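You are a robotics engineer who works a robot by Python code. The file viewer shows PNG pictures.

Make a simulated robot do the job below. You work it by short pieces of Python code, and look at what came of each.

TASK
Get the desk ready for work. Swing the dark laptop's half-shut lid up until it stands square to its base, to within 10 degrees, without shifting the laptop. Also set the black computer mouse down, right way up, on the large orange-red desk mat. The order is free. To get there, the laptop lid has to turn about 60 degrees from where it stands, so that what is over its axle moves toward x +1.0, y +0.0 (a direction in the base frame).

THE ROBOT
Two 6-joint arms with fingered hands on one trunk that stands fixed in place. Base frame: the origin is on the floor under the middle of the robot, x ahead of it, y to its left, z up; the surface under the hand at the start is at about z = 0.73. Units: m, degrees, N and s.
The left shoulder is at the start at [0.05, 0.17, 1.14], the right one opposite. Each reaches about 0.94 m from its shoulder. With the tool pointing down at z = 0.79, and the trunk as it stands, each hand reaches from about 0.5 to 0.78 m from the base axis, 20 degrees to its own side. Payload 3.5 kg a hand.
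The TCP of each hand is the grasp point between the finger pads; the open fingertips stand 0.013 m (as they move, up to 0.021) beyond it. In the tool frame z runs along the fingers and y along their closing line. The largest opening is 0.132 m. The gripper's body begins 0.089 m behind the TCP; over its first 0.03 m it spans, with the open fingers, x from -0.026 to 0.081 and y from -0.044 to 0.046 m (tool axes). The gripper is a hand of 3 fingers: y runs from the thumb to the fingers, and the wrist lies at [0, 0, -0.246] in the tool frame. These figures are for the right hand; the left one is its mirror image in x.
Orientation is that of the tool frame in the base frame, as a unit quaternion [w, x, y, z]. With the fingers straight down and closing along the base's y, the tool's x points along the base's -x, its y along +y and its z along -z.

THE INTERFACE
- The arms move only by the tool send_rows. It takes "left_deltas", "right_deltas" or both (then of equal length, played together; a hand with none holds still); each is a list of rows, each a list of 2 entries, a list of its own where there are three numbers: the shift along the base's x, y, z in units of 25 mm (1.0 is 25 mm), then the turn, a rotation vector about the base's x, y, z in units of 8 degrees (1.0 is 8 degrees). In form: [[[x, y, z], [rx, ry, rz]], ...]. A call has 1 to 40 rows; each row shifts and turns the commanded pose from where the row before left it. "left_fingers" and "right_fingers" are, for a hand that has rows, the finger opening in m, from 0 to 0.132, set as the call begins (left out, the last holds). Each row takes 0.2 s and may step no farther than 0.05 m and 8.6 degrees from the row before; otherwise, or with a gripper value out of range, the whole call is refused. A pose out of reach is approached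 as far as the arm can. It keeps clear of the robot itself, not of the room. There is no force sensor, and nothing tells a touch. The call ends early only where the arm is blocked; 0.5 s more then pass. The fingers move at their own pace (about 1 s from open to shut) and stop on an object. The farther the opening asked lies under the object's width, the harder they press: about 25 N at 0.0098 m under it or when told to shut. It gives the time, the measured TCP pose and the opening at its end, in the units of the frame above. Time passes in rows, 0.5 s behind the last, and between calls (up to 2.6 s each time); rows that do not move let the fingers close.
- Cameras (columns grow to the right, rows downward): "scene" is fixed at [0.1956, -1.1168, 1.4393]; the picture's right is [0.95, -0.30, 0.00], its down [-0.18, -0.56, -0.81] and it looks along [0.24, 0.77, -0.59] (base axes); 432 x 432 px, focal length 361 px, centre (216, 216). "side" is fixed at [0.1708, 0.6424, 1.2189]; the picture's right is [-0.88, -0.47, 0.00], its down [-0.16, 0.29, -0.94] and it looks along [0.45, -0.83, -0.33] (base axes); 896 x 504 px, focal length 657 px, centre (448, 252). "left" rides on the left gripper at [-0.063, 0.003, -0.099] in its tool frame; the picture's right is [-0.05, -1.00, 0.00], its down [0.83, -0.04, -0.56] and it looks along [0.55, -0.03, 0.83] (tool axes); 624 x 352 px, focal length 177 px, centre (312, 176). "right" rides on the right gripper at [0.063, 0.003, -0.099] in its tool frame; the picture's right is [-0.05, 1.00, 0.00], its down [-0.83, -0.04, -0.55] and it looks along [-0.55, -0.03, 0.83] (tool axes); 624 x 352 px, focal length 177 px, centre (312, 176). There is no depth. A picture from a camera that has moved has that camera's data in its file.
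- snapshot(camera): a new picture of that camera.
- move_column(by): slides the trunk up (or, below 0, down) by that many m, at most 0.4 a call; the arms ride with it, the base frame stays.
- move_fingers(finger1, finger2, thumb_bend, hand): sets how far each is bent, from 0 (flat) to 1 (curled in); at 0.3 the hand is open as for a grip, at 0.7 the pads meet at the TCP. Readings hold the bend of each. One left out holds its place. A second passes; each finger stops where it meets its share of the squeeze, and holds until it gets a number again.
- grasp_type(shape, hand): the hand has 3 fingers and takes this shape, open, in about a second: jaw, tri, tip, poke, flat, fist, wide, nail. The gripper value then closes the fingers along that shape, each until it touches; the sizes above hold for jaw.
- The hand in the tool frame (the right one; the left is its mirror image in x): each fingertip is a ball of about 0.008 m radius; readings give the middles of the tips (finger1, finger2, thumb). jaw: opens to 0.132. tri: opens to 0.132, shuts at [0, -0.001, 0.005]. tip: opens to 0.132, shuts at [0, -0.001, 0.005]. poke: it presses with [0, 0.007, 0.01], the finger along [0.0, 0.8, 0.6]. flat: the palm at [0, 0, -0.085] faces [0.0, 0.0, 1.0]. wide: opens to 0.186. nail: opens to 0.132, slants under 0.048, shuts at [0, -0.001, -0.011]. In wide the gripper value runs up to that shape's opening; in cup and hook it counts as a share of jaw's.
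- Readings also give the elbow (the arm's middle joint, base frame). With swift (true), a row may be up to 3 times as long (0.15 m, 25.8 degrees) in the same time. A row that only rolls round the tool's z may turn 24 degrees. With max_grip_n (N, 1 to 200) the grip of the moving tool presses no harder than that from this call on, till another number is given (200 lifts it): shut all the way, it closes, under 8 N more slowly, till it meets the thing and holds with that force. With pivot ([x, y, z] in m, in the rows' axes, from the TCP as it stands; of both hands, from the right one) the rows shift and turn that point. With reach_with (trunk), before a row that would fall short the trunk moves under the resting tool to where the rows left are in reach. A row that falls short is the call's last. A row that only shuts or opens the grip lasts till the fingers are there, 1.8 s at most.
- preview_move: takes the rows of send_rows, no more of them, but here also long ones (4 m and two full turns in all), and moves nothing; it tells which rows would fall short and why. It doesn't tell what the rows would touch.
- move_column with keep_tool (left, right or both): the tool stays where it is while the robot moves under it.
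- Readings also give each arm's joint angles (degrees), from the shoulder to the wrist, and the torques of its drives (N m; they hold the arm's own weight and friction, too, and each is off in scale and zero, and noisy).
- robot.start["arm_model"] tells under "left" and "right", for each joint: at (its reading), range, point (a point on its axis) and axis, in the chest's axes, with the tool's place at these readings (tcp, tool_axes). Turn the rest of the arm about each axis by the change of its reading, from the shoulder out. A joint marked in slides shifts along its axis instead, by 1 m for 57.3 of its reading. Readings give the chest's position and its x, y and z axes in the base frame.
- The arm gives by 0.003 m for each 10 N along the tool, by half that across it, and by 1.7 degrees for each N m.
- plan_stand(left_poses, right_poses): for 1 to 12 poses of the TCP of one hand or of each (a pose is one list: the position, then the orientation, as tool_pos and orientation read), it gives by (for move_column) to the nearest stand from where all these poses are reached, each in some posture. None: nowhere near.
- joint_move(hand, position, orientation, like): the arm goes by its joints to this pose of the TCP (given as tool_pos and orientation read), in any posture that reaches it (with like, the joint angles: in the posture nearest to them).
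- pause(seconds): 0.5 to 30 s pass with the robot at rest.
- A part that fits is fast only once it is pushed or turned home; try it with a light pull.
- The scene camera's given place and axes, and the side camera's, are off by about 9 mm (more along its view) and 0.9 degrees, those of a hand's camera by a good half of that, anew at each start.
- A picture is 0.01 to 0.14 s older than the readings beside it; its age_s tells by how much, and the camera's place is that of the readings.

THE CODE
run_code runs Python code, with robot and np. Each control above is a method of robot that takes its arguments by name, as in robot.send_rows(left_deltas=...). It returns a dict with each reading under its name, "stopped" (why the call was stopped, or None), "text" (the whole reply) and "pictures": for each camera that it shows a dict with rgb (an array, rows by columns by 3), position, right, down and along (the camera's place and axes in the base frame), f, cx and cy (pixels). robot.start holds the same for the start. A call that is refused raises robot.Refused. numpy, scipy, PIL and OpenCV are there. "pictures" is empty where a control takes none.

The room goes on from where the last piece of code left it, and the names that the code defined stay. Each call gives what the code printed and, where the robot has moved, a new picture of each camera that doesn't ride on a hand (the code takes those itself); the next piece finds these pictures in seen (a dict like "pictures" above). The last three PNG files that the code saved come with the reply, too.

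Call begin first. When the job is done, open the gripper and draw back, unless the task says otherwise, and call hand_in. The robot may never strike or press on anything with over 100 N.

Request:
begin()

```text
The code runs in /workdir/runs/start0.
time_s: 0.0
left_tool_pos: [0.6216, 0.2481, 1.1639]
left_orientation: [0.0, 0.0, 1.0, 0.0]
left_grip_width: 0.132
left_shape: jaw
left_bend: [0.3, 0.3, 0.3]
left_fingertips: [[-0.0119, 0.0748, 0.0054], [0.0114, 0.0735, 0.0046], [-0.0002, -0.0758, 0.0038]]
left_joint angles: [7.8, 115.1, 0.0, 12.5, 0.0, -115.1, 82.2]
left_joint torques: [-0.55, 13.09, 0.5, 10.29, 0.12, 0.01, 0.05]
left_elbow: [0.5311, 0.2359, 1.3686]
right_tool_pos: [0.6064, -0.3409, 1.1663]
right_orientation: [0.0, 0.0, 1.0, 0.0]
right_grip_width: 0.1318
right_shape: jaw
right_bend: [0.3, 0.3, 0.3]
right_fingertips: [[0.0117, 0.074, 0.0046], [-0.012, 0.0739, 0.0049], [-0.0001, -0.0749, 0.0042]]
right_joint angles: [17.0, 115.2, 0.0, 12.8, 0.0, -115.2, -107.0]
right_joint torques: [2.6, 12.36, -1.04, 11.29, 0.2, 0.14, 0.21]
right_elbow: [0.5241, -0.313, 1.3714]
trunk travel left (down, up): [-0.625, 0.085]
chest position: [0.0005, 0.0007, 1.1388]
chest axes: [[1.0, 0.0, -0.0003], [0.0, 1.0, 0.0001], [0.0003, -0.0001, 1.0]]
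at 0 s; pictures: scene, side
```

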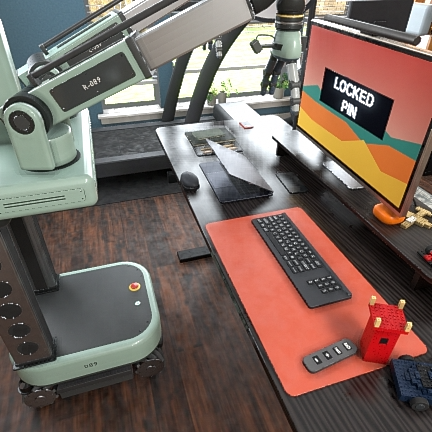

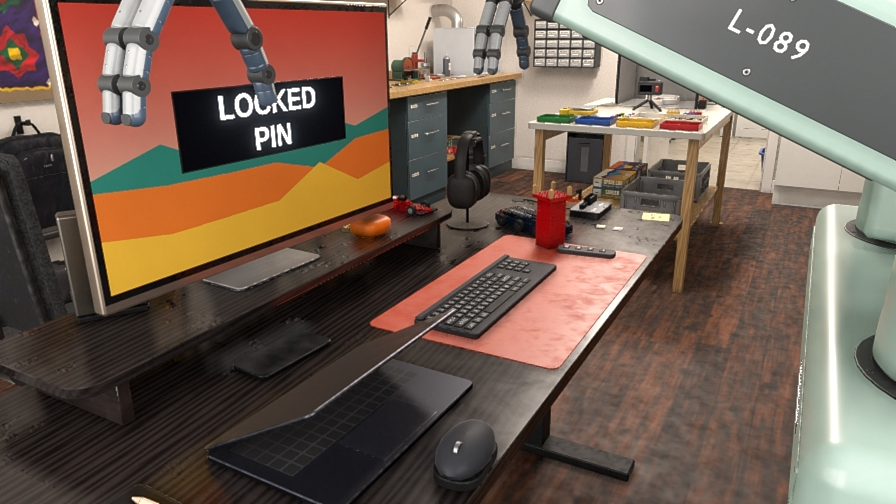

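```python
import numpy as np, cv2, json
from PIL import Image
print(robot.start.keys())
print(robot.start["arm_model"])
P={}
for c in ["scene","side","left","right"]:
    r=robot.snapshot(camera=c)
    p=r["pictures"][c]; P[c]=p
    print(c,{k:v for k,v in p.items() if k!='rgb'})
def save(p,name,s=2,box=None):
    im=Image.fromarray(np.array(p['rgb']).astype(np.uint8))
    if box: im=im.crop(box)
    im=im.resize((int(im.width*s),int(im.height*s)),Image.LANCZOS); im.save(name)
save(P['left'],'left.png'); save(P['right'],'right.png'); save(P['scene'],'scene.png',3)
```

```text
dict_keys(['stopped', 'text', 'time_s', 'left_tool_pos', 'left_orientation', 'left_grip_width', 'left_shape', 'left_bend', 'left_fingertips', 'left_joint angles', 'left_joint torques', 'left_elbow', 'right_tool_pos', 'right_orientation', 'right_grip_width', 'right_shape', 'right_bend', 'right_fingertips', 'right_joint angles', 'right_joint torques', 'right_elbow', 'trunk travel left (down, up)', 'chest position', 'chest axes', 'pictures', 'arm_model'])
{'left': {'at': [7.77, 115.09, 0.0, 12.46, 0.0, -115.09, 82.23], 'range': [[-107.0, 107.0], [38.0, 138.0], [0.0, 0.0], [0.0, 16.0], [-164.0, 164.0], [-115.0, 115.0], [-172.0, 172.0]], 'point': [[0.0497, 0.1701, -0.1293], [0.0497, 0.1701, 0.0007], [0.3189, 0.2069, 0.128], [0.5319, 0.236, 0.2287], [0.5319, 0.236, 0.2287], [0.6216, 0.2482, 0.2711], [0.6216, 0.2482, 0.2061]], 'axis': [[-0.0003, 0.0001, 1.0], [0.1352, -0.9908, 0.0001], [0.0, 0.0, 0.0], [0.8972, 0.1225, 0.4242], [-0.8972, -0.1225, -0.4242], [0.1353, -0.9908, 0.0001], [-0.0003, 0.0001, 1.0]], 'slides': [False, False, False, True, False, False, False], 'tcp': [0.6217, 0.2482, 0.0248], 'tool_axes': [[-1.0, 0.0, -0.0003], [0.0, 1.0, -0.0001], [0.0003, -0.0001, -1.0]]}, 'right': {'at': [16.96,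 115.24, 0.0, 12.77, 0.0, -115.17, -106.97], 'range': [[-107.0, 107.0], [38.0, 138.0], [0.0, 0.0], [0.0, 16.0], [-164.0, 164.0], [-115.0, 115.0], [-172.0, 172.0]], 'point': [[0.0497, -0.1699, -0.1293], [0.0497, -0.1699, 0.0007], [0.3092, -0.249, 0.1287], [0.5194, -0.3131, 0.2324], [0.5194, -0.3131, 0.2324], [0.6059, -0.3395, 0.275], [0.606, -0.3396, 0.21]], 'axis': [[0.0003, -0.0001, -1.0], [-0.2917, -0.9565, 0.0], [0.0, 0.0, 0.0], [0.8651, -0.2639, 0.4266], [0.8651, -0.2639, 0.4266], [-0.2918, -0.9565, 0.0001], [0.0014, -0.0005, -1.0]], 'slides': [False, False, False, True, False, False, False], 'tcp': [0.6063, -0.3397, 0.0287], 'tool_axes': [[-1.0, 0.0, -0.0014], [0.0, 1.0, -0.0005], [0.0014, -0.0005, -1.0]]}}
scene {'position': array([ 0.1956, -1.1168,  1.4393]), 'right': array([ 0.9541, -0.2994,  0.    ]), 'down': array([-0.1769, -0.5639, -0.8067]), 'along': array([ 0.2415,  0.7697, -0.591 ]), 'f': 361.2, 'cx': 216.0, 'cy': 216.0, 'age_s': 0.072}
side {'position': array([0.1708, 0.6424, 1.2189]), 'right': array([-0.8807, -0.4736,  0.    ]), 'down': array([-0.1568,  0.2916, -0.9436]), 'along': array([ 0.4469, -0.831 , -0.3311]), 'f': 657.2, 'cx': 448.0, 'cy': 252.0, 'age_s': 0.082}
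left {'position': array([0.6848, 0.2512, 1.2624]), 'right': array([ 0.0509, -0.9987,  0.    ]), 'down': array([-0.8308, -0.0424,  0.5551]), 'along': array([-0.5544, -0.0283, -0.8318]), 'f': 176.9, 'cx': 312.0, 'cy': 176.0, 'age_s': 0.088}
right {'position': array([ 0.5447, -0.3378,  1.266 ]), 'right': array([ 0.0537,  0.9986, -0.0017]), 'down': array([ 0.8295, -0.0437,  0.5568]), 'along': array([ 0.556 , -0.0313, -0.8306]), 'f': 176.9, 'cx': 312.0, 'cy': 176.0, 'age_s': 0.075}
at 0 s; pictures: left.png, right.png, scene.png
```

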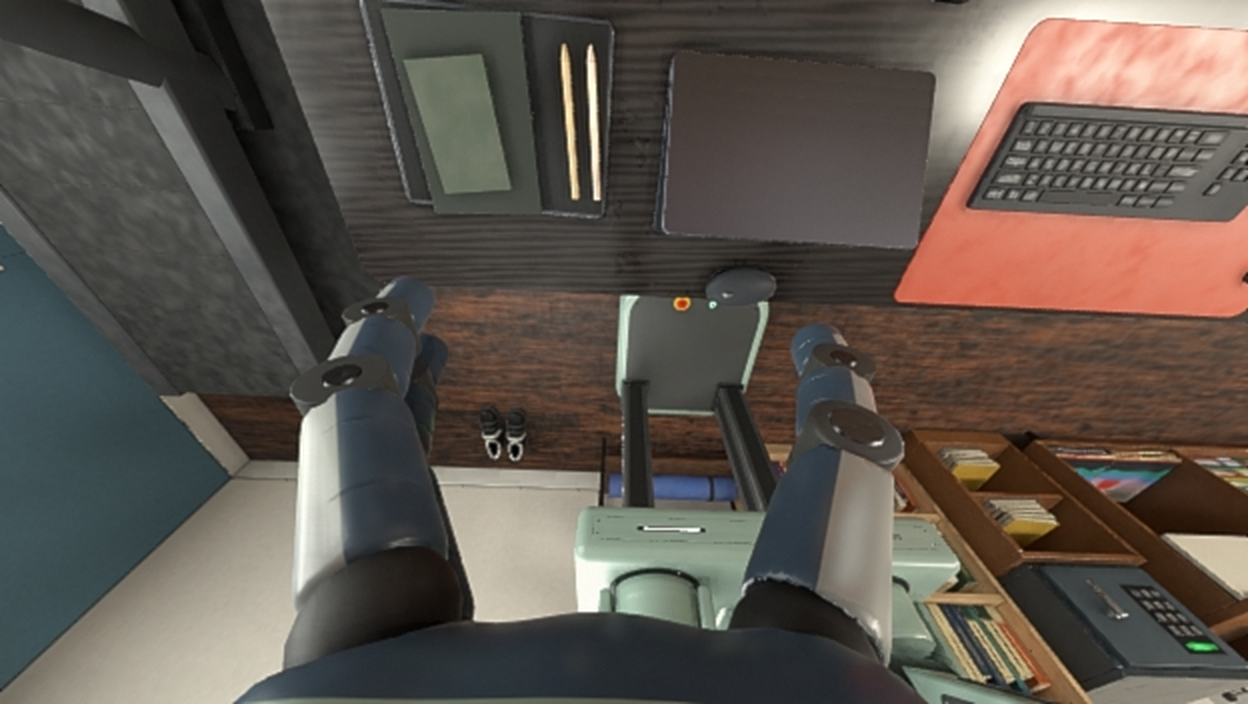

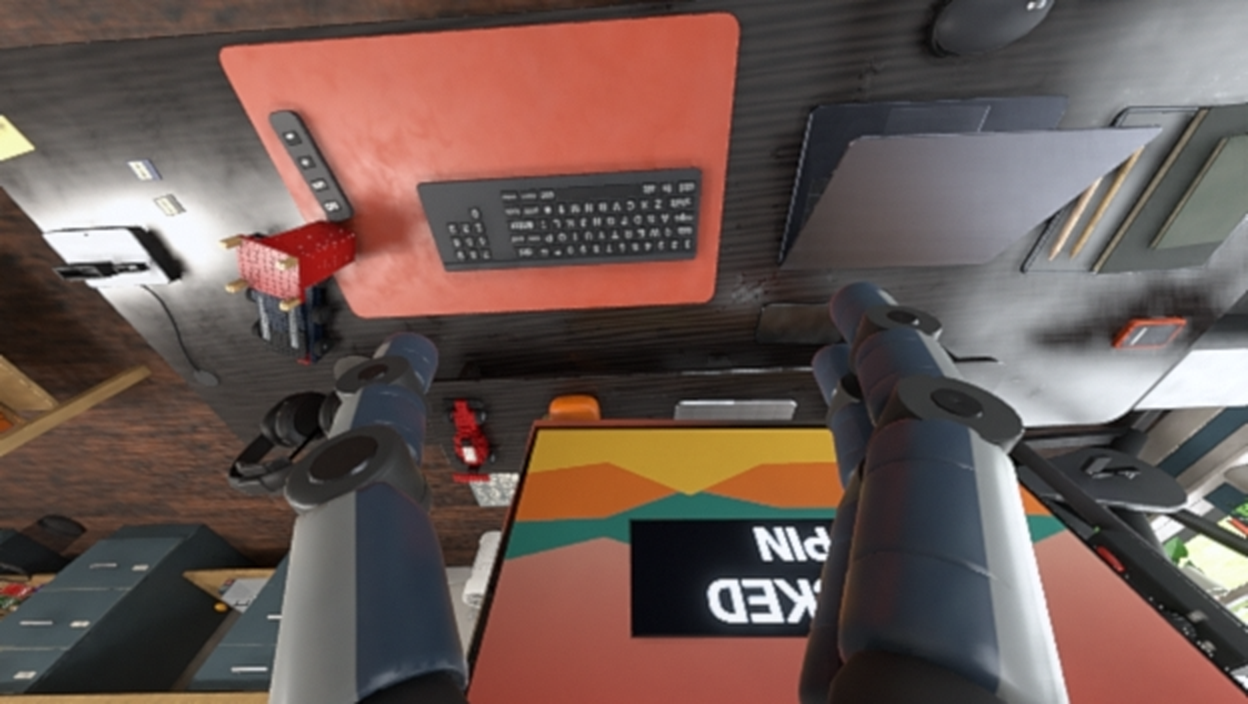

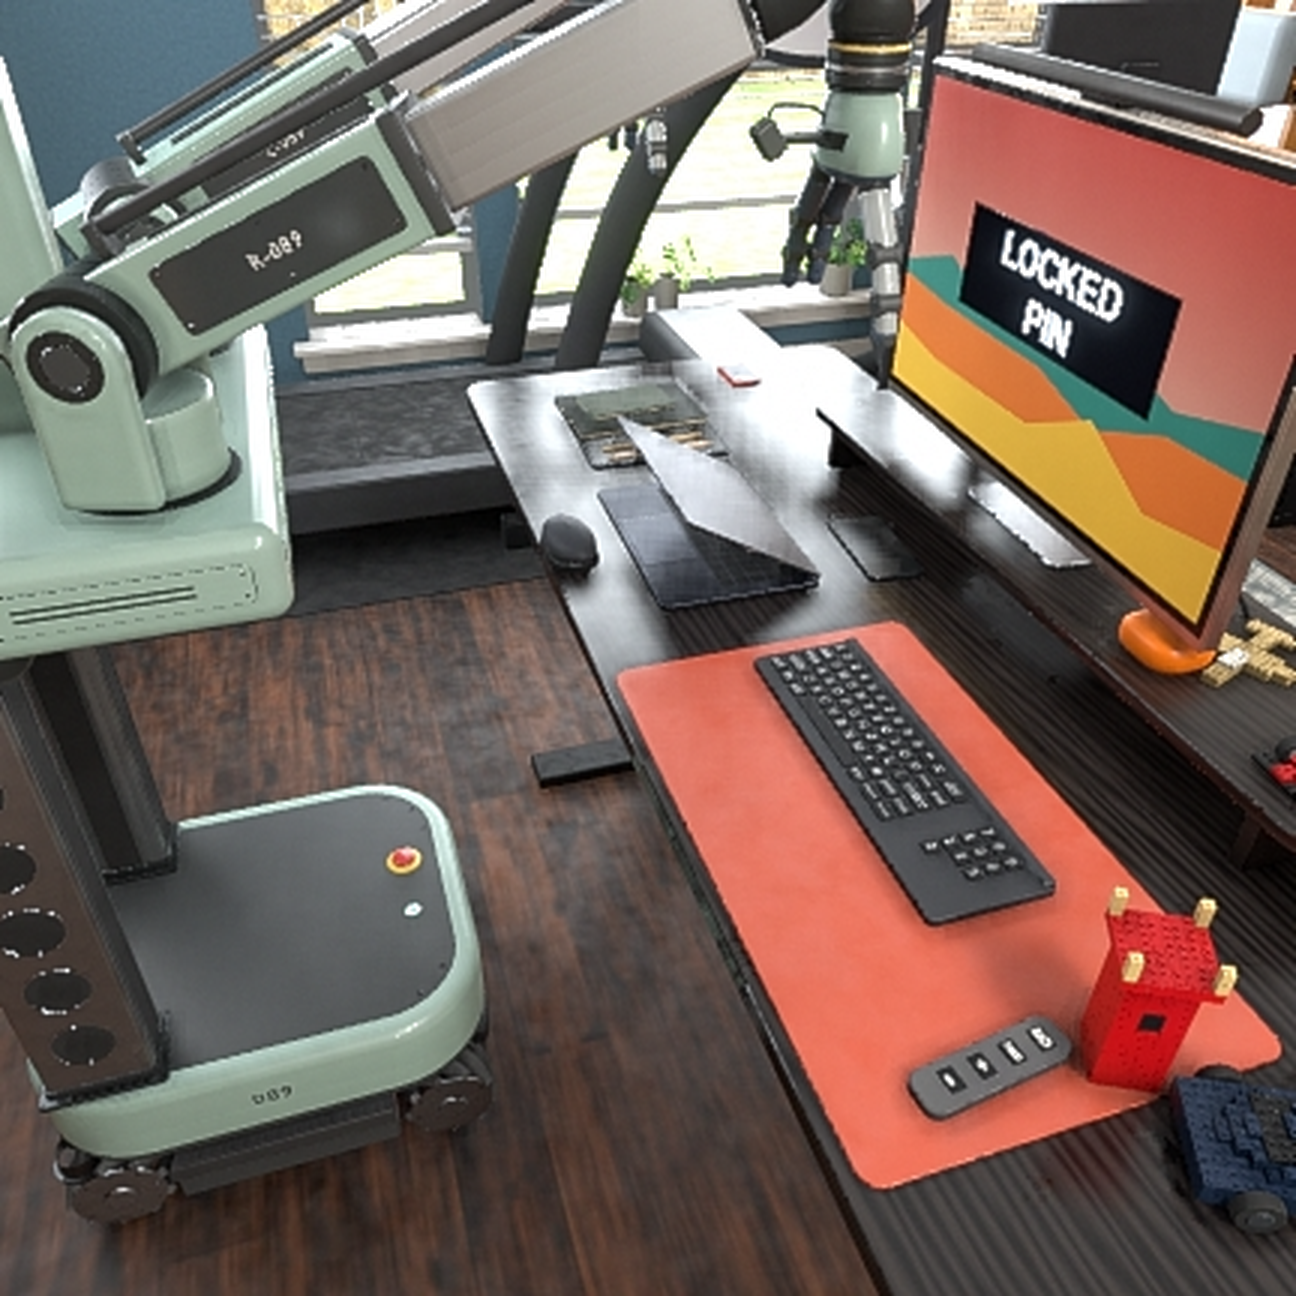

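```python
def ray(p,u,v):
    d=np.array(p['along'])+np.array(p['right'])*(u-p['cx'])/p['f']+np.array(p['down'])*(v-p['cy'])/p['f']
    return np.array(p['position']),d/np.linalg.norm(d)
def onz(p,u,v,z):
    o,d=ray(p,u,v); return o+d*(z-o[2])/d[2]
def tri(*obs):
    A=np.zeros((3,3));b=np.zeros(3);R=[]
    for p,u,v in obs:
        o,d=ray(p,u,v);M=np.eye(3)-np.outer(d,d);A+=M;b+=M@o;R.append((o,M))
    x=np.linalg.solve(A,b)
    return x.round(4),[round(float(np.linalg.norm(M@(x-o))),4) for o,M in R]
def proj(p,X):
    d=np.array(X)-np.array(p['position']); z=d@p['along']
    return np.array([p['cx']+p['f']*(d@p['right'])/z,p['cy']+p['f']*(d@p['down'])/z])
def zoom(p,name,box,s=4,gamma=1.0,grid=20,pts=None):
    from PIL import ImageDraw
    a=np.array(p['rgb']).astype(float)/255
    a=(a**gamma*255).astype(np.uint8)
    im=Image.fromarray(a).crop(box); im=im.resize((im.width*s,im.height*s),Image.BICUBIC)
    d=ImageDraw.Draw(im)
    if grid:
        for x in range((box[0]//grid+1)*grid,box[2],grid):
            d.line([((x-box[0])*s,0),((x-box[0])*s,8)],fill=(255,255,0)); d.text(((x-box[0])*s+2,8),str(x),fill=(255,255,0))
        for y in range((box[1]//grid+1)*grid,box[3],grid):
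            d.line([(0,(y-box[1])*s),(8,(y-box[1])*s)],fill=(255,255,0)); d.text((10,(y-box[1])*s-4),str(y),fill=(255,255,0))
    if pts is not None:
        for X in pts:
            u,v=proj(p,X); x=(u-box[0])*s;y=(v-box[1])*s
            d.ellipse([x-3,y-3,x+3,y+3],outline=(0,255,0))
    im.save(name)
zoom(P['side'],'a.png',(180,280,540,504),4,0.6)
zoom(P['scene'],'b.png',(160,120,320,240),8,0.6)
zoom(P['left'],'c.png',(300,0,500,170),6,0.6)
```

```text
at 0 s; pictures: a.png, b.png, c.png
```

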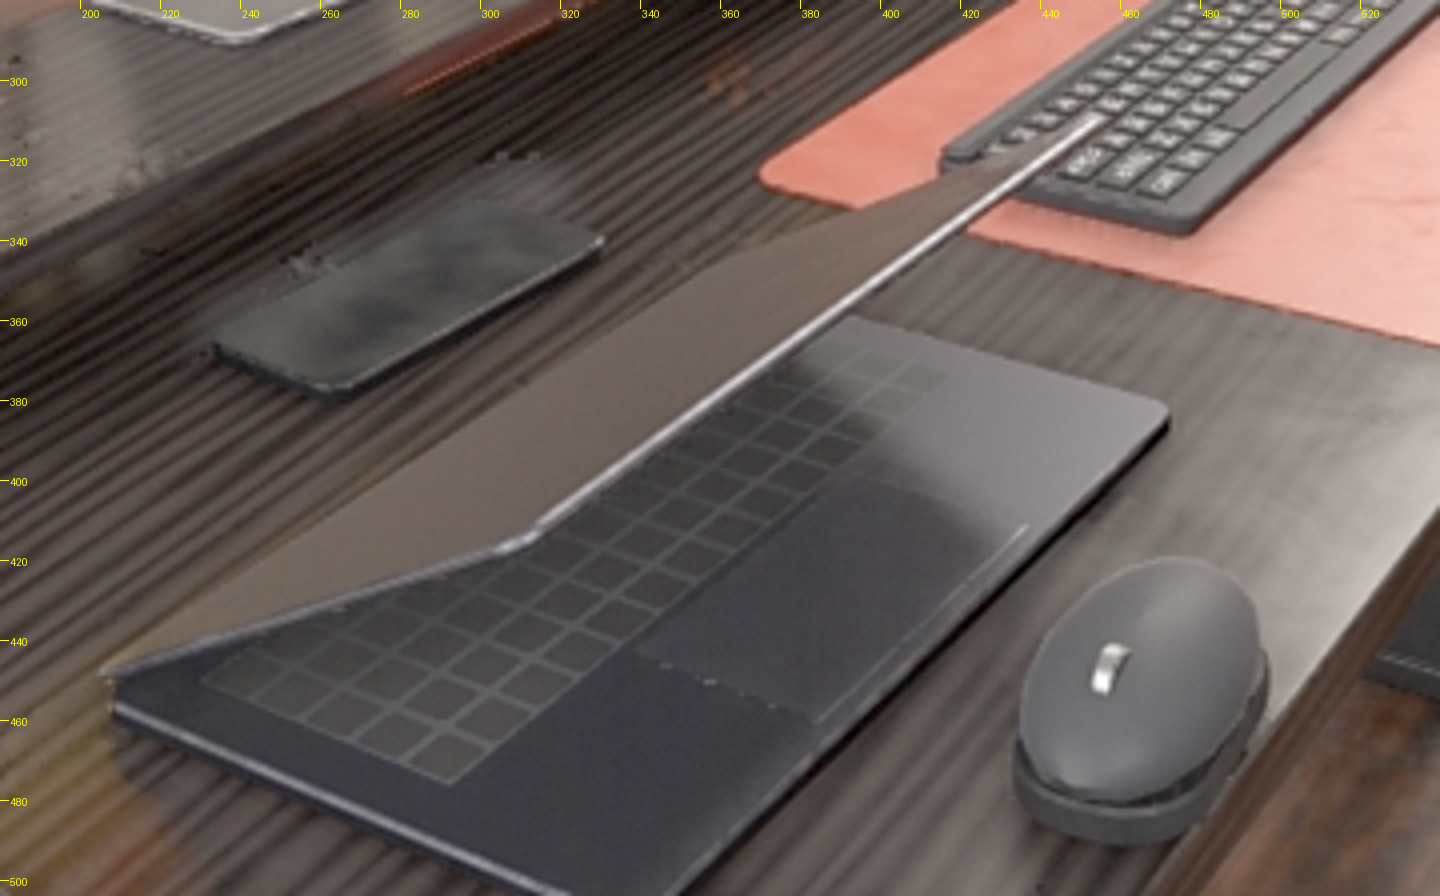

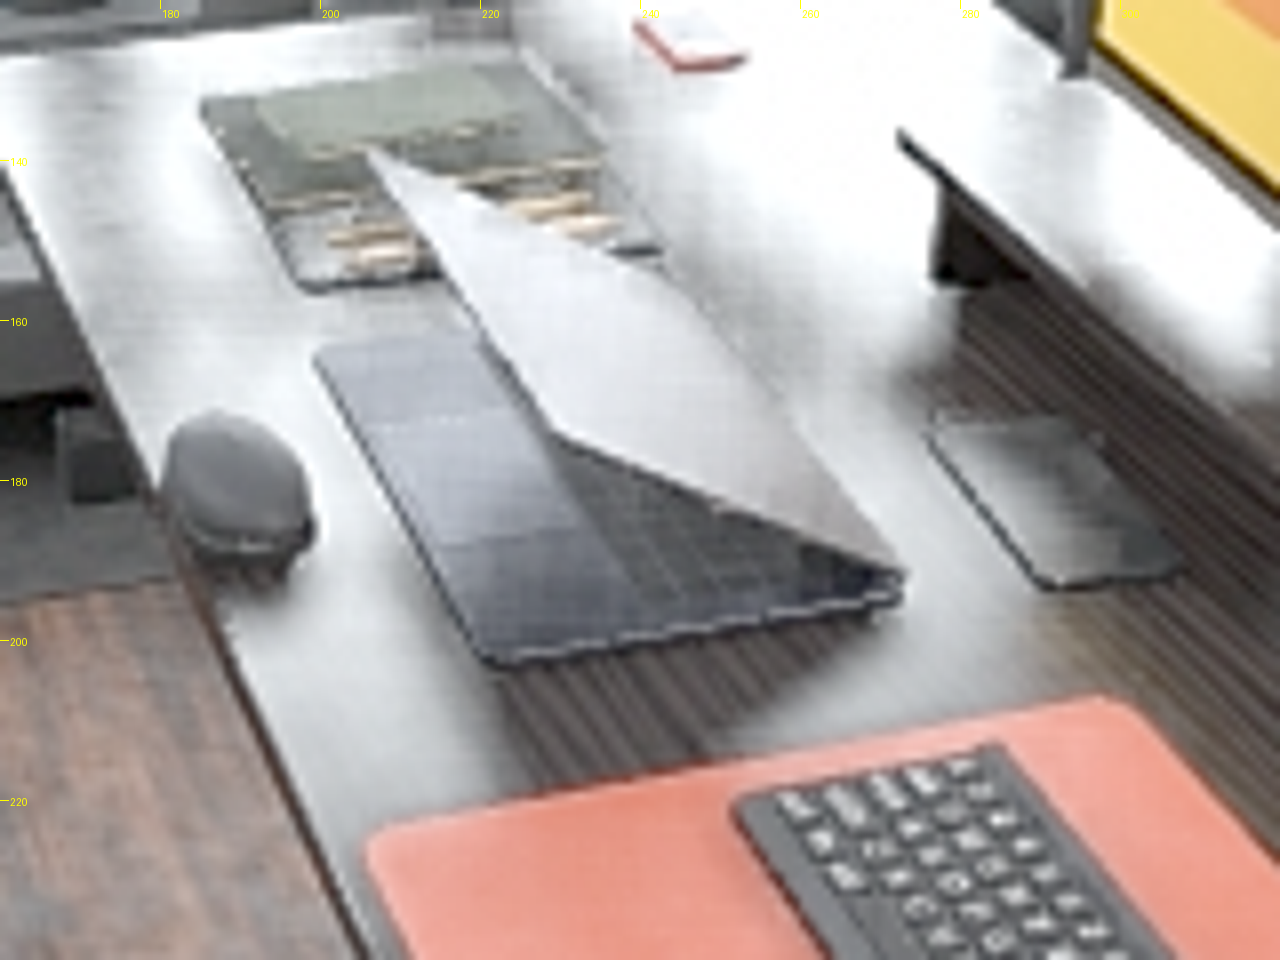

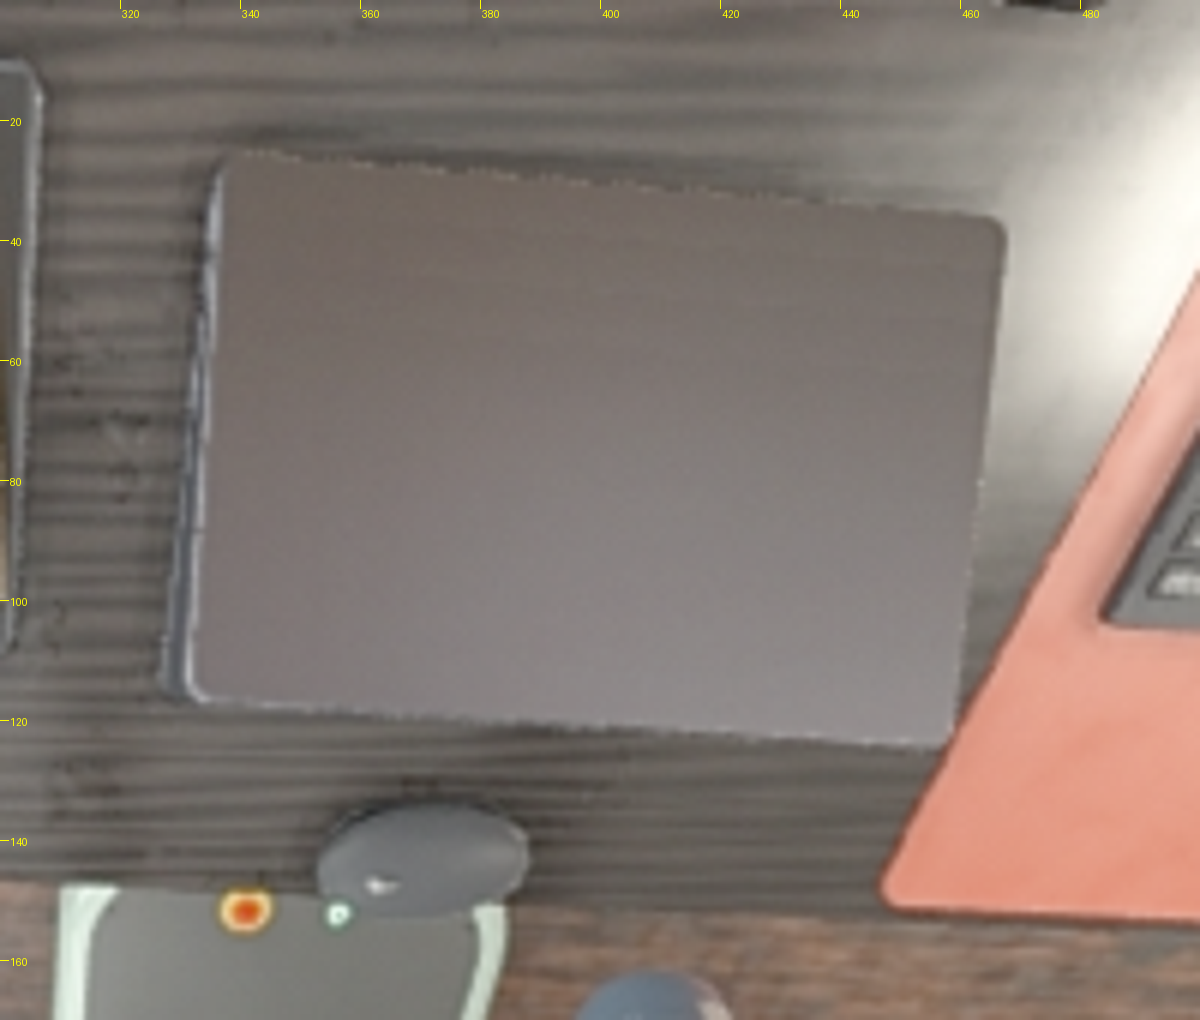

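```python
S,C,L,R=P['side'],P['scene'],P['left'],P['right']
print('lidTL',tri((S,311.5,414.5),(C,206,138.3),(L,331,116.5),(R,581,63.5)), tri((L,331,116.5),(R,581,63.5)))
print('lidTR',tri((S,455,309),(C,229,173.5),(L,459,124.5),(R,426,69.5)),tri((L,459,124.5),(R,426,69.5)))
print('hL',tri((S,205,447),(C,243,154),(L,337,24.5),(R,492,131)),tri((L,337,24.5),(R,492,131)))
print('hR',tri((S,364,342),(C,273,191),(L,468,36),(R,390,134)),tri((L,468,36),(R,390,134)))
print('bFR',tri((S,473,382),(C,221,203),(R,405,52)))
print('bFL',tri((C,199,163),(L,327,115),(R,533,48)))
print('matFL',tri((S,556,370),(C,205,224),(L,446,151),(R,370,6)),tri((L,446,151),(R,370,6)))
print('matBL',tri((S,367,325),(C,299,206),(L,520,8),(R,357,151.5)),tri((L,520,8),(R,357,151.5)))
print('wheel',tri((S,457.5,446),(L,363,147.3),(R,518,2)))
for nm,p,u,v in [('matFR',R,109,24),('matBR',R,177,159),('kbFL',R,350,84),('kbFR',R,209,92),('remote',R,140,55),('remote2',R,172,108)]:
    print(nm,onz(p,u,v,0.735))
for u,v in [(353,144),(388,143),(371,133.5),(370,153)]:
    print(onz(L,u,v,0.75))
print('desk edge',onz(L,300,147,0.73),onz(L,440,152,0.73))
zoom(R,'a.png',(360,0,624,200),5,0.7)
```

```text
lidTL (array([0.573 , 0.1994, 0.8361]), [0.0046, 0.0104, 0.0014, 0.013]) (array([0.5793, 0.2006, 0.846 ]), [0.0047, 0.0047])
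lidTR (array([ 0.5675, -0.1077,  0.8363]), [0.004, 0.0098, 0.0035, 0.0115]) (array([ 0.5744, -0.1059,  0.8439]), [0.0035, 0.0035])
hL (array([0.746 , 0.1973, 0.738 ]), [0.0047, 0.0159, 0.0047, 0.0142]) (array([0.7545, 0.1972, 0.7433]), [0.0046, 0.0046])
hR (array([ 0.7398, -0.1129,  0.7382]), [0.0103, 0.0119, 0.0067, 0.0137]) (array([ 0.7491, -0.1091,  0.7416]), [0.0038, 0.0038])
bFR (array([ 0.5371, -0.1088,  0.723 ]), [0.0043, 0.008, 0.0096])
bFL (array([0.5451, 0.2034, 0.7229]), [0.0111, 0.0041, 0.0109])
matFL (array([ 0.4475, -0.208 ,  0.7204]), [0.0044, 0.0055, 0.0036, 0.0095]) (array([ 0.4545, -0.2044,  0.73  ]), [0.0026, 0.0026])
matBL (array([ 0.7981, -0.2066,  0.7219]), [0.0098, 0.0119, 0.0047, 0.0174]) (array([ 0.8046, -0.2032,  0.7348]), [0.0056, 0.0056])
wheel (array([0.4666, 0.0845, 0.7656]), [0.0072, 0.0, 0.0072])
matFR [ 0.45598927 -0.80079778  0.735     ]
matBR [ 0.80653048 -0.81247921  0.735     ]
kbFL [ 0.60921346 -0.24021083  0.735     ]
kbFR [ 0.6082109  -0.62513315  0.735     ]
remote [ 0.51678829 -0.76457906  0.735     ]
remote2 [ 0.64376723 -0.74741824  0.735     ]
[0.46915936 0.11263188 0.75      ]
[0.47797244 0.00498266 0.75      ]
[0.50545024 0.0647487  0.75      ]
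[0.44123627 0.05267867 0.75      ]
desk edge [0.44152985 0.2779686  0.73      ] [ 0.44718267 -0.18615982  0.73      ]
at 0 s; pictures: a.png
```

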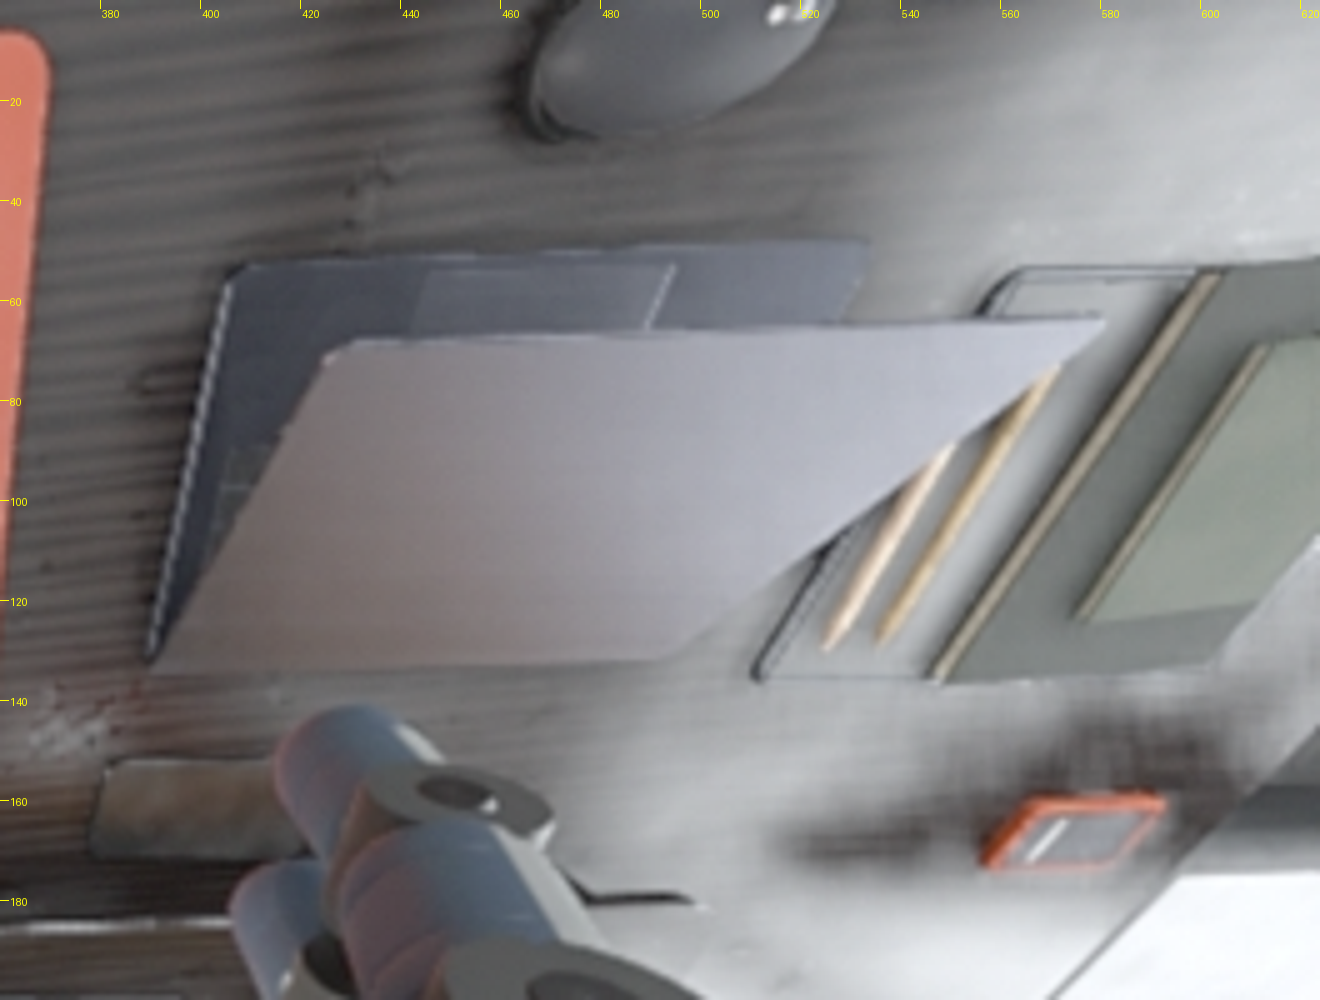

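```python
from scipy.spatial.transform import Rotation as Rot
ST=dict(robot.start)
def upd(r):
    for k,v in r.items():
        if k not in('pictures','text'): ST[k]=v
    if r.get('stopped'): print('STOPPED',r['stopped'])
    return r
def q2R(q): return Rot.from_quat([q[1],q[2],q[3],q[0]])
def R2q(R):
    q=R.as_quat(); return [float(q[3]),float(q[0]),float(q[1]),float(q[2])]
def pose(h): return np.array(ST[h+'_tool_pos']),q2R(ST[h+'_orientation'])
R0=q2R([0,0,1,0])
def Rphi(phi,yaw=0,roll=0):  # phi = tilt below horizontal, pointing +x
    return Rot.from_euler('z',yaw,degrees=True)*Rot.from_euler('y',-(90-phi),degrees=True)*R0*Rot.from_euler('z',roll,degrees=True)
def rows_to(p0,Ra,p1,Rb,step=0.025,astep=6):
    dp=np.array(p1)-p0; rv=(Rb*Ra.inv()).as_rotvec(degrees=True)
    n=int(max(1,np.ceil(np.linalg.norm(dp)/step),np.ceil(np.linalg.norm(rv)/astep)))
    return [[(dp/n/0.025).tolist(),(rv/n/8).tolist()] for _ in range(n)]
def path_rows(h,wps,step=0.025,astep=6):
    p,Rr=pose(h); rows=[]
    for p1,R1 in wps:
        if R1 is None: R1=Rr
        rows+=rows_to(p,Rr,p1,R1,step,astep); p=np.array(p1,float);Rr=R1
    return rows
def show(h):
    p,Rr=pose(h); print(h,'pos',p,'z',Rr.apply([0,0,1]).round(3),'y',Rr.apply([0,1,0]).round(3),'w',ST[h+'_grip_width'],'J',ST[h+'_joint angles'],'T',ST[h+'_joint torques'],'chest',ST['chest position'][2])
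def go(h,wps,step=0.025,astep=6,**kw):
    rows=path_rows(h,wps,step,astep)
    for i in range(0,len(rows),40):
        r=upd(robot.send_rows(**{h+'_deltas':rows[i:i+40]},**kw))
        if r['stopped']: break
    show(h); return r
def prev(h,wps,step=0.05,astep=8.5):
    r=robot.preview_move(**{h+'_deltas':path_rows(h,wps,step,astep)}); print(r['text']); return r
def snap(c):
    r=upd(robot.snapshot(camera=c)); p=r['pictures'][c]
    if c in('left','right'): p['tool']=pose(c)
    return p
print(Rphi(57).apply([0,0,1]))
prev('left',[((0.62,0.2,1.02),Rphi(60)),((0.62,0.05,1.0),Rphi(57))])
```

```text
[ 0.54463904  0.         -0.83867057]
every row is in reach
left fingertips at the last pose, as now bent (base frame): [[0.633, 0.124, 1.002], [0.613, 0.124, 0.989], [0.623, -0.025, 0.997]]
at 0 s; pictures: scene, side
```

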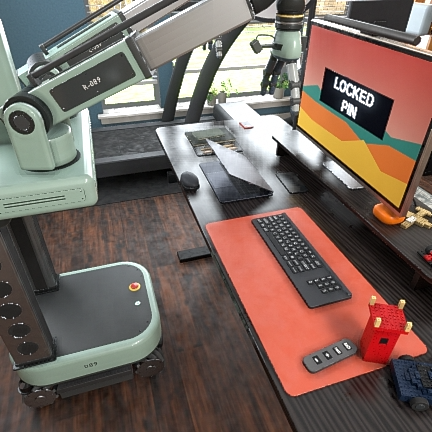

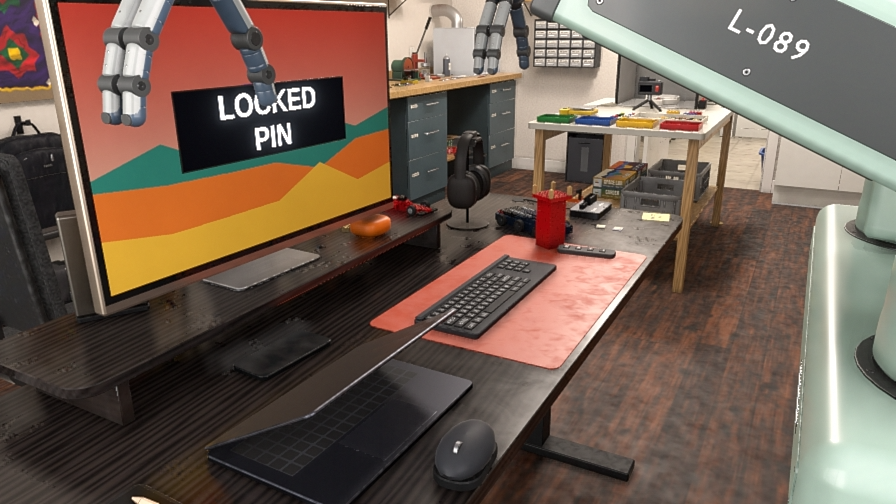

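```python
V={'L0':L}
go('left',[((0.66,0.24,1.0),Rphi(57))],step=0.035,astep=7)
V['L1']=snap('left')
go('left',[((0.62,0.05,0.98),Rphi(57))],step=0.035)
V['L2']=snap('left')
go('left',[((0.74,0.05,0.98),Rphi(57))],step=0.035)
V['L3']=snap('left')
for k in ['L1','L2','L3']: zoom(V[k],k+'.png',(0,0,624,352),2,0.7,grid=40)
```

```text
left pos [0.6617 0.2409 0.9983] z [ 0.545 -0.001 -0.839] y [0.002 1.    0.001] w 0.132 J [8.4, 97.8, 0.0, 3.8, 5.1, -65.3, 80.7] T [-1.37, 11.86, 0.47, 3.29, 0.02, 0.63, 0.05] chest 1.1388
left pos [0.6202 0.0485 0.9844] z [ 0.545  0.001 -0.839] y [0.003 1.    0.003] w 0.132 J [-15.4, 96.4, 0.0, 2.0, -9.1, -64.6, 106.8] T [-0.74, 10.94, 0.71, 2.98, -0.15, 0.58, 0.02] chest 1.1388
left pos [0.739  0.0509 0.9783] z [ 0.543  0.003 -0.84 ] y [-0.004  1.     0.001] w 0.132 J [-12.2, 94.5, 0.0, 8.5, -7.7, -62.5, 104.1] T [-0.37, 12.41, 0.56, 1.34, -0.21, 0.67, 0.12] chest 1.1388
at 5 s; pictures: scene, side, L1.png, L2.png, L3.png
```

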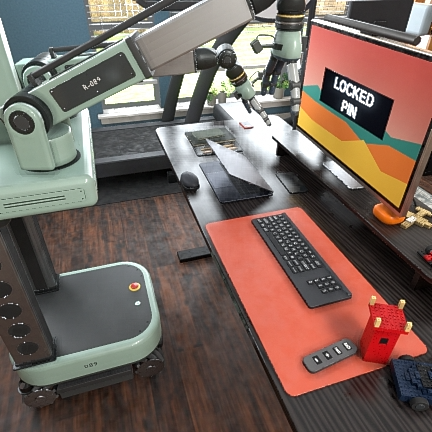

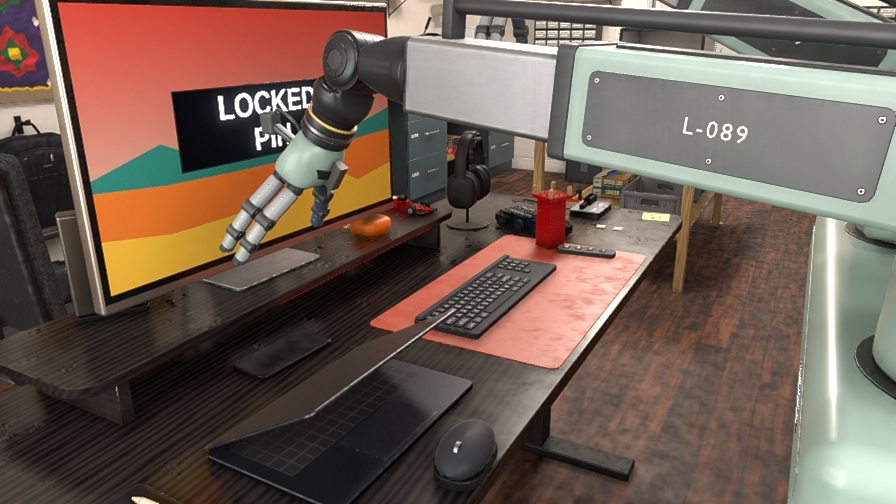

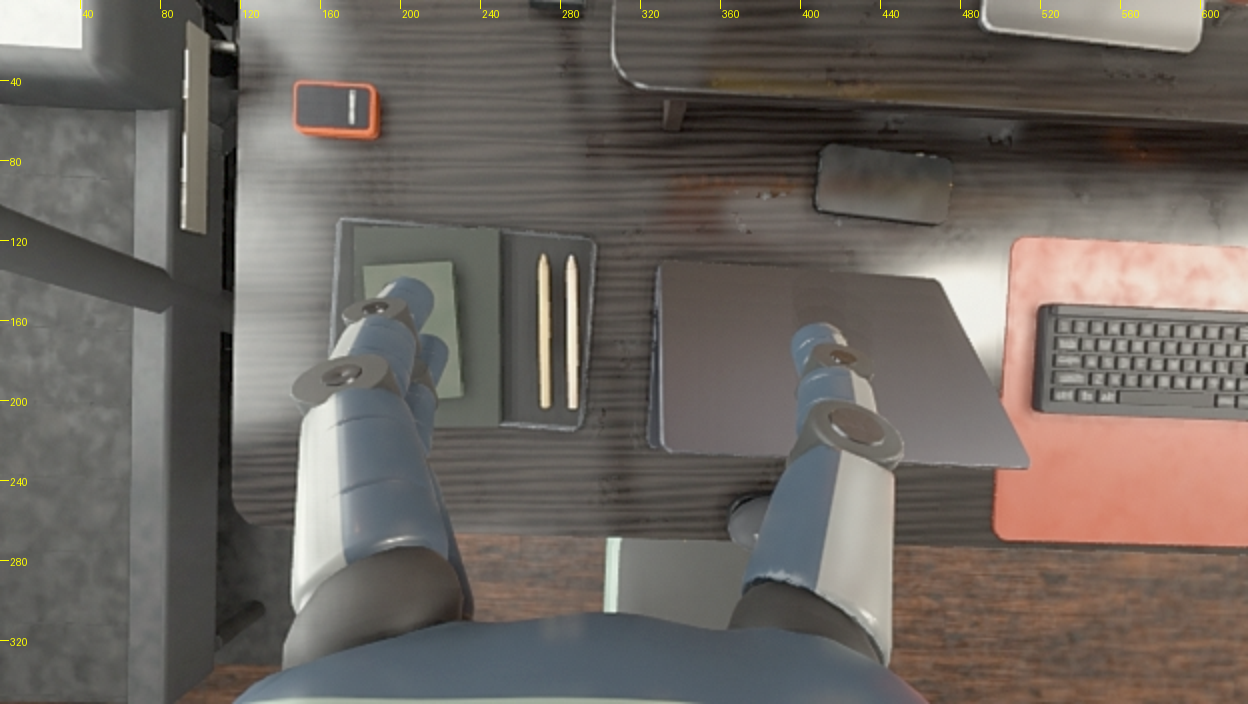

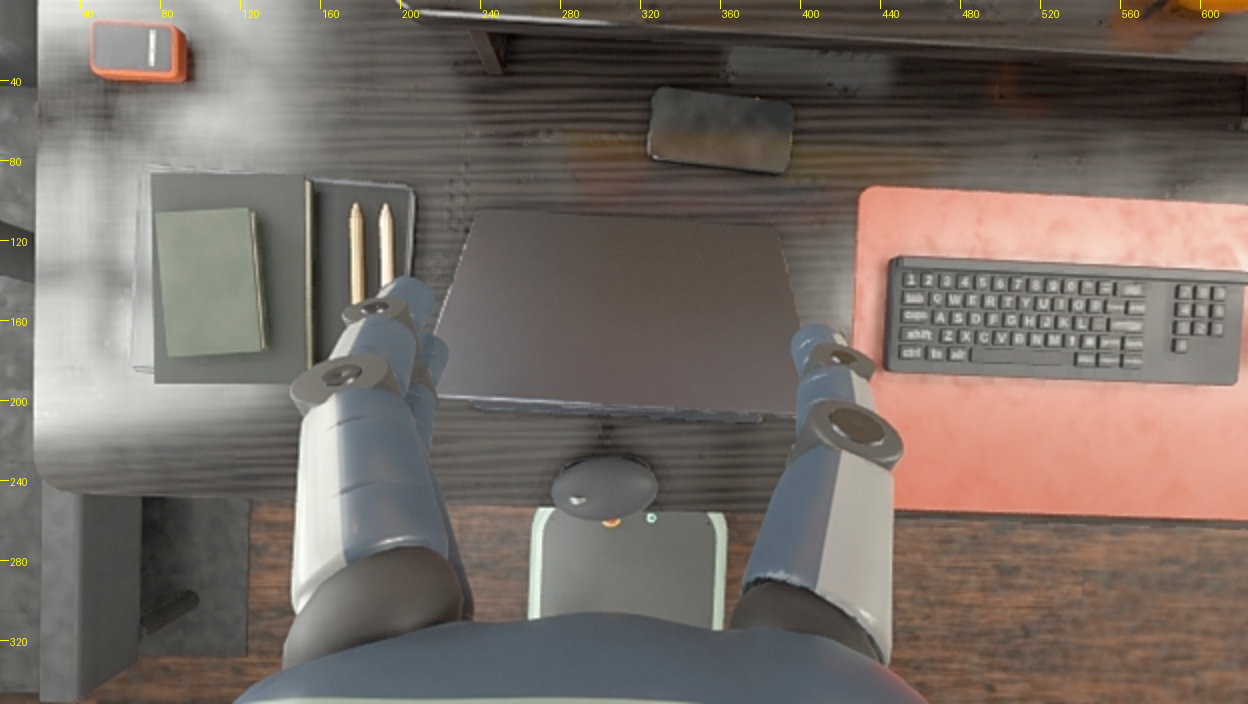

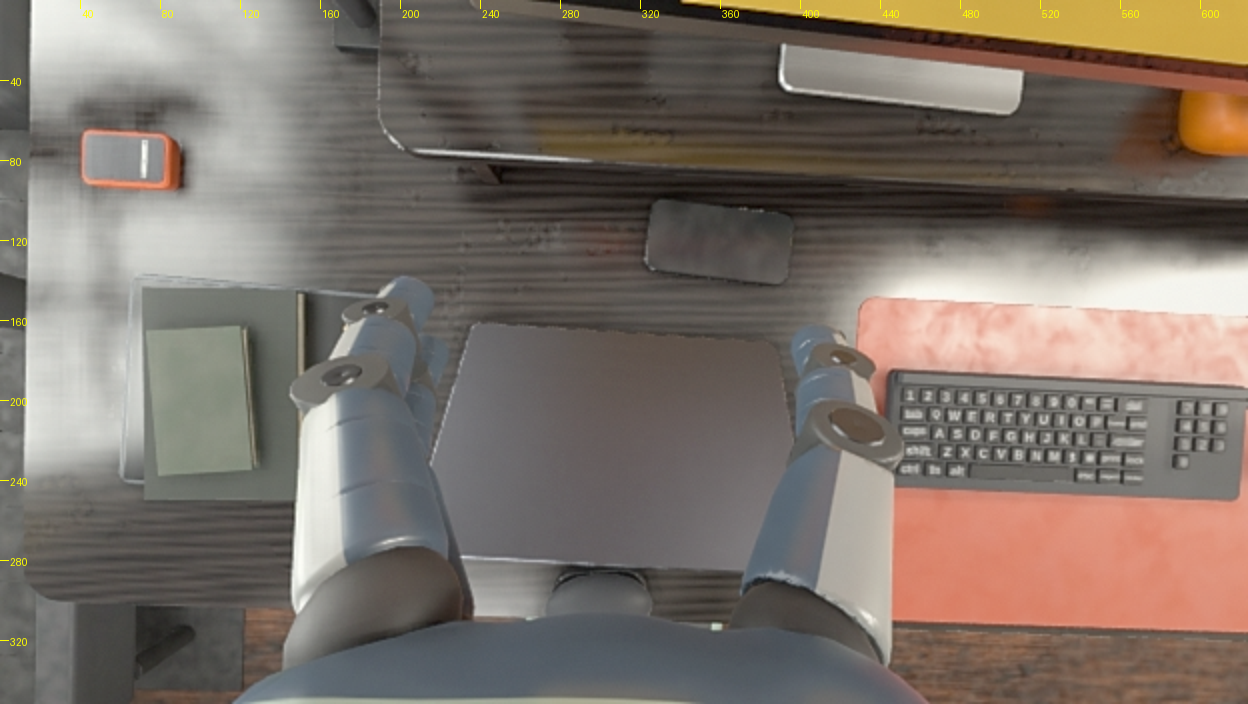

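```python
for k in ['L1','L2','L3']: print(k,V[k]['tool'][0],V[k]['tool'][1].apply([0,0,1]).round(4),V[k]['position'],V[k]['age_s'])
V['S3']=snap('side');V['C3']=snap('scene')
zoom(V['S3'],'a.png',(200,20,420,280),4,0.8)
zoom(V['L1'],'b.png',(300,100,540,290),5,0.7)
zoom(V['L2'],'c.png',(200,80,460,280),5,0.7)
```

```text
L1 [0.6617 0.2409 0.9983] [ 5.445e-01 -6.000e-04 -8.387e-01] [0.6601 0.2434 1.115 ] 0.082
L2 [0.6202 0.0485 0.9844] [ 5.445e-01  8.000e-04 -8.387e-01] [0.6197 0.0515 1.1005] 0.09
L3 [0.739  0.0509 0.9783] [ 0.5429  0.0031 -0.8398] [0.7373 0.0539 1.0953] 0.095
at 5 s; pictures: a.png, b.png, c.png
```

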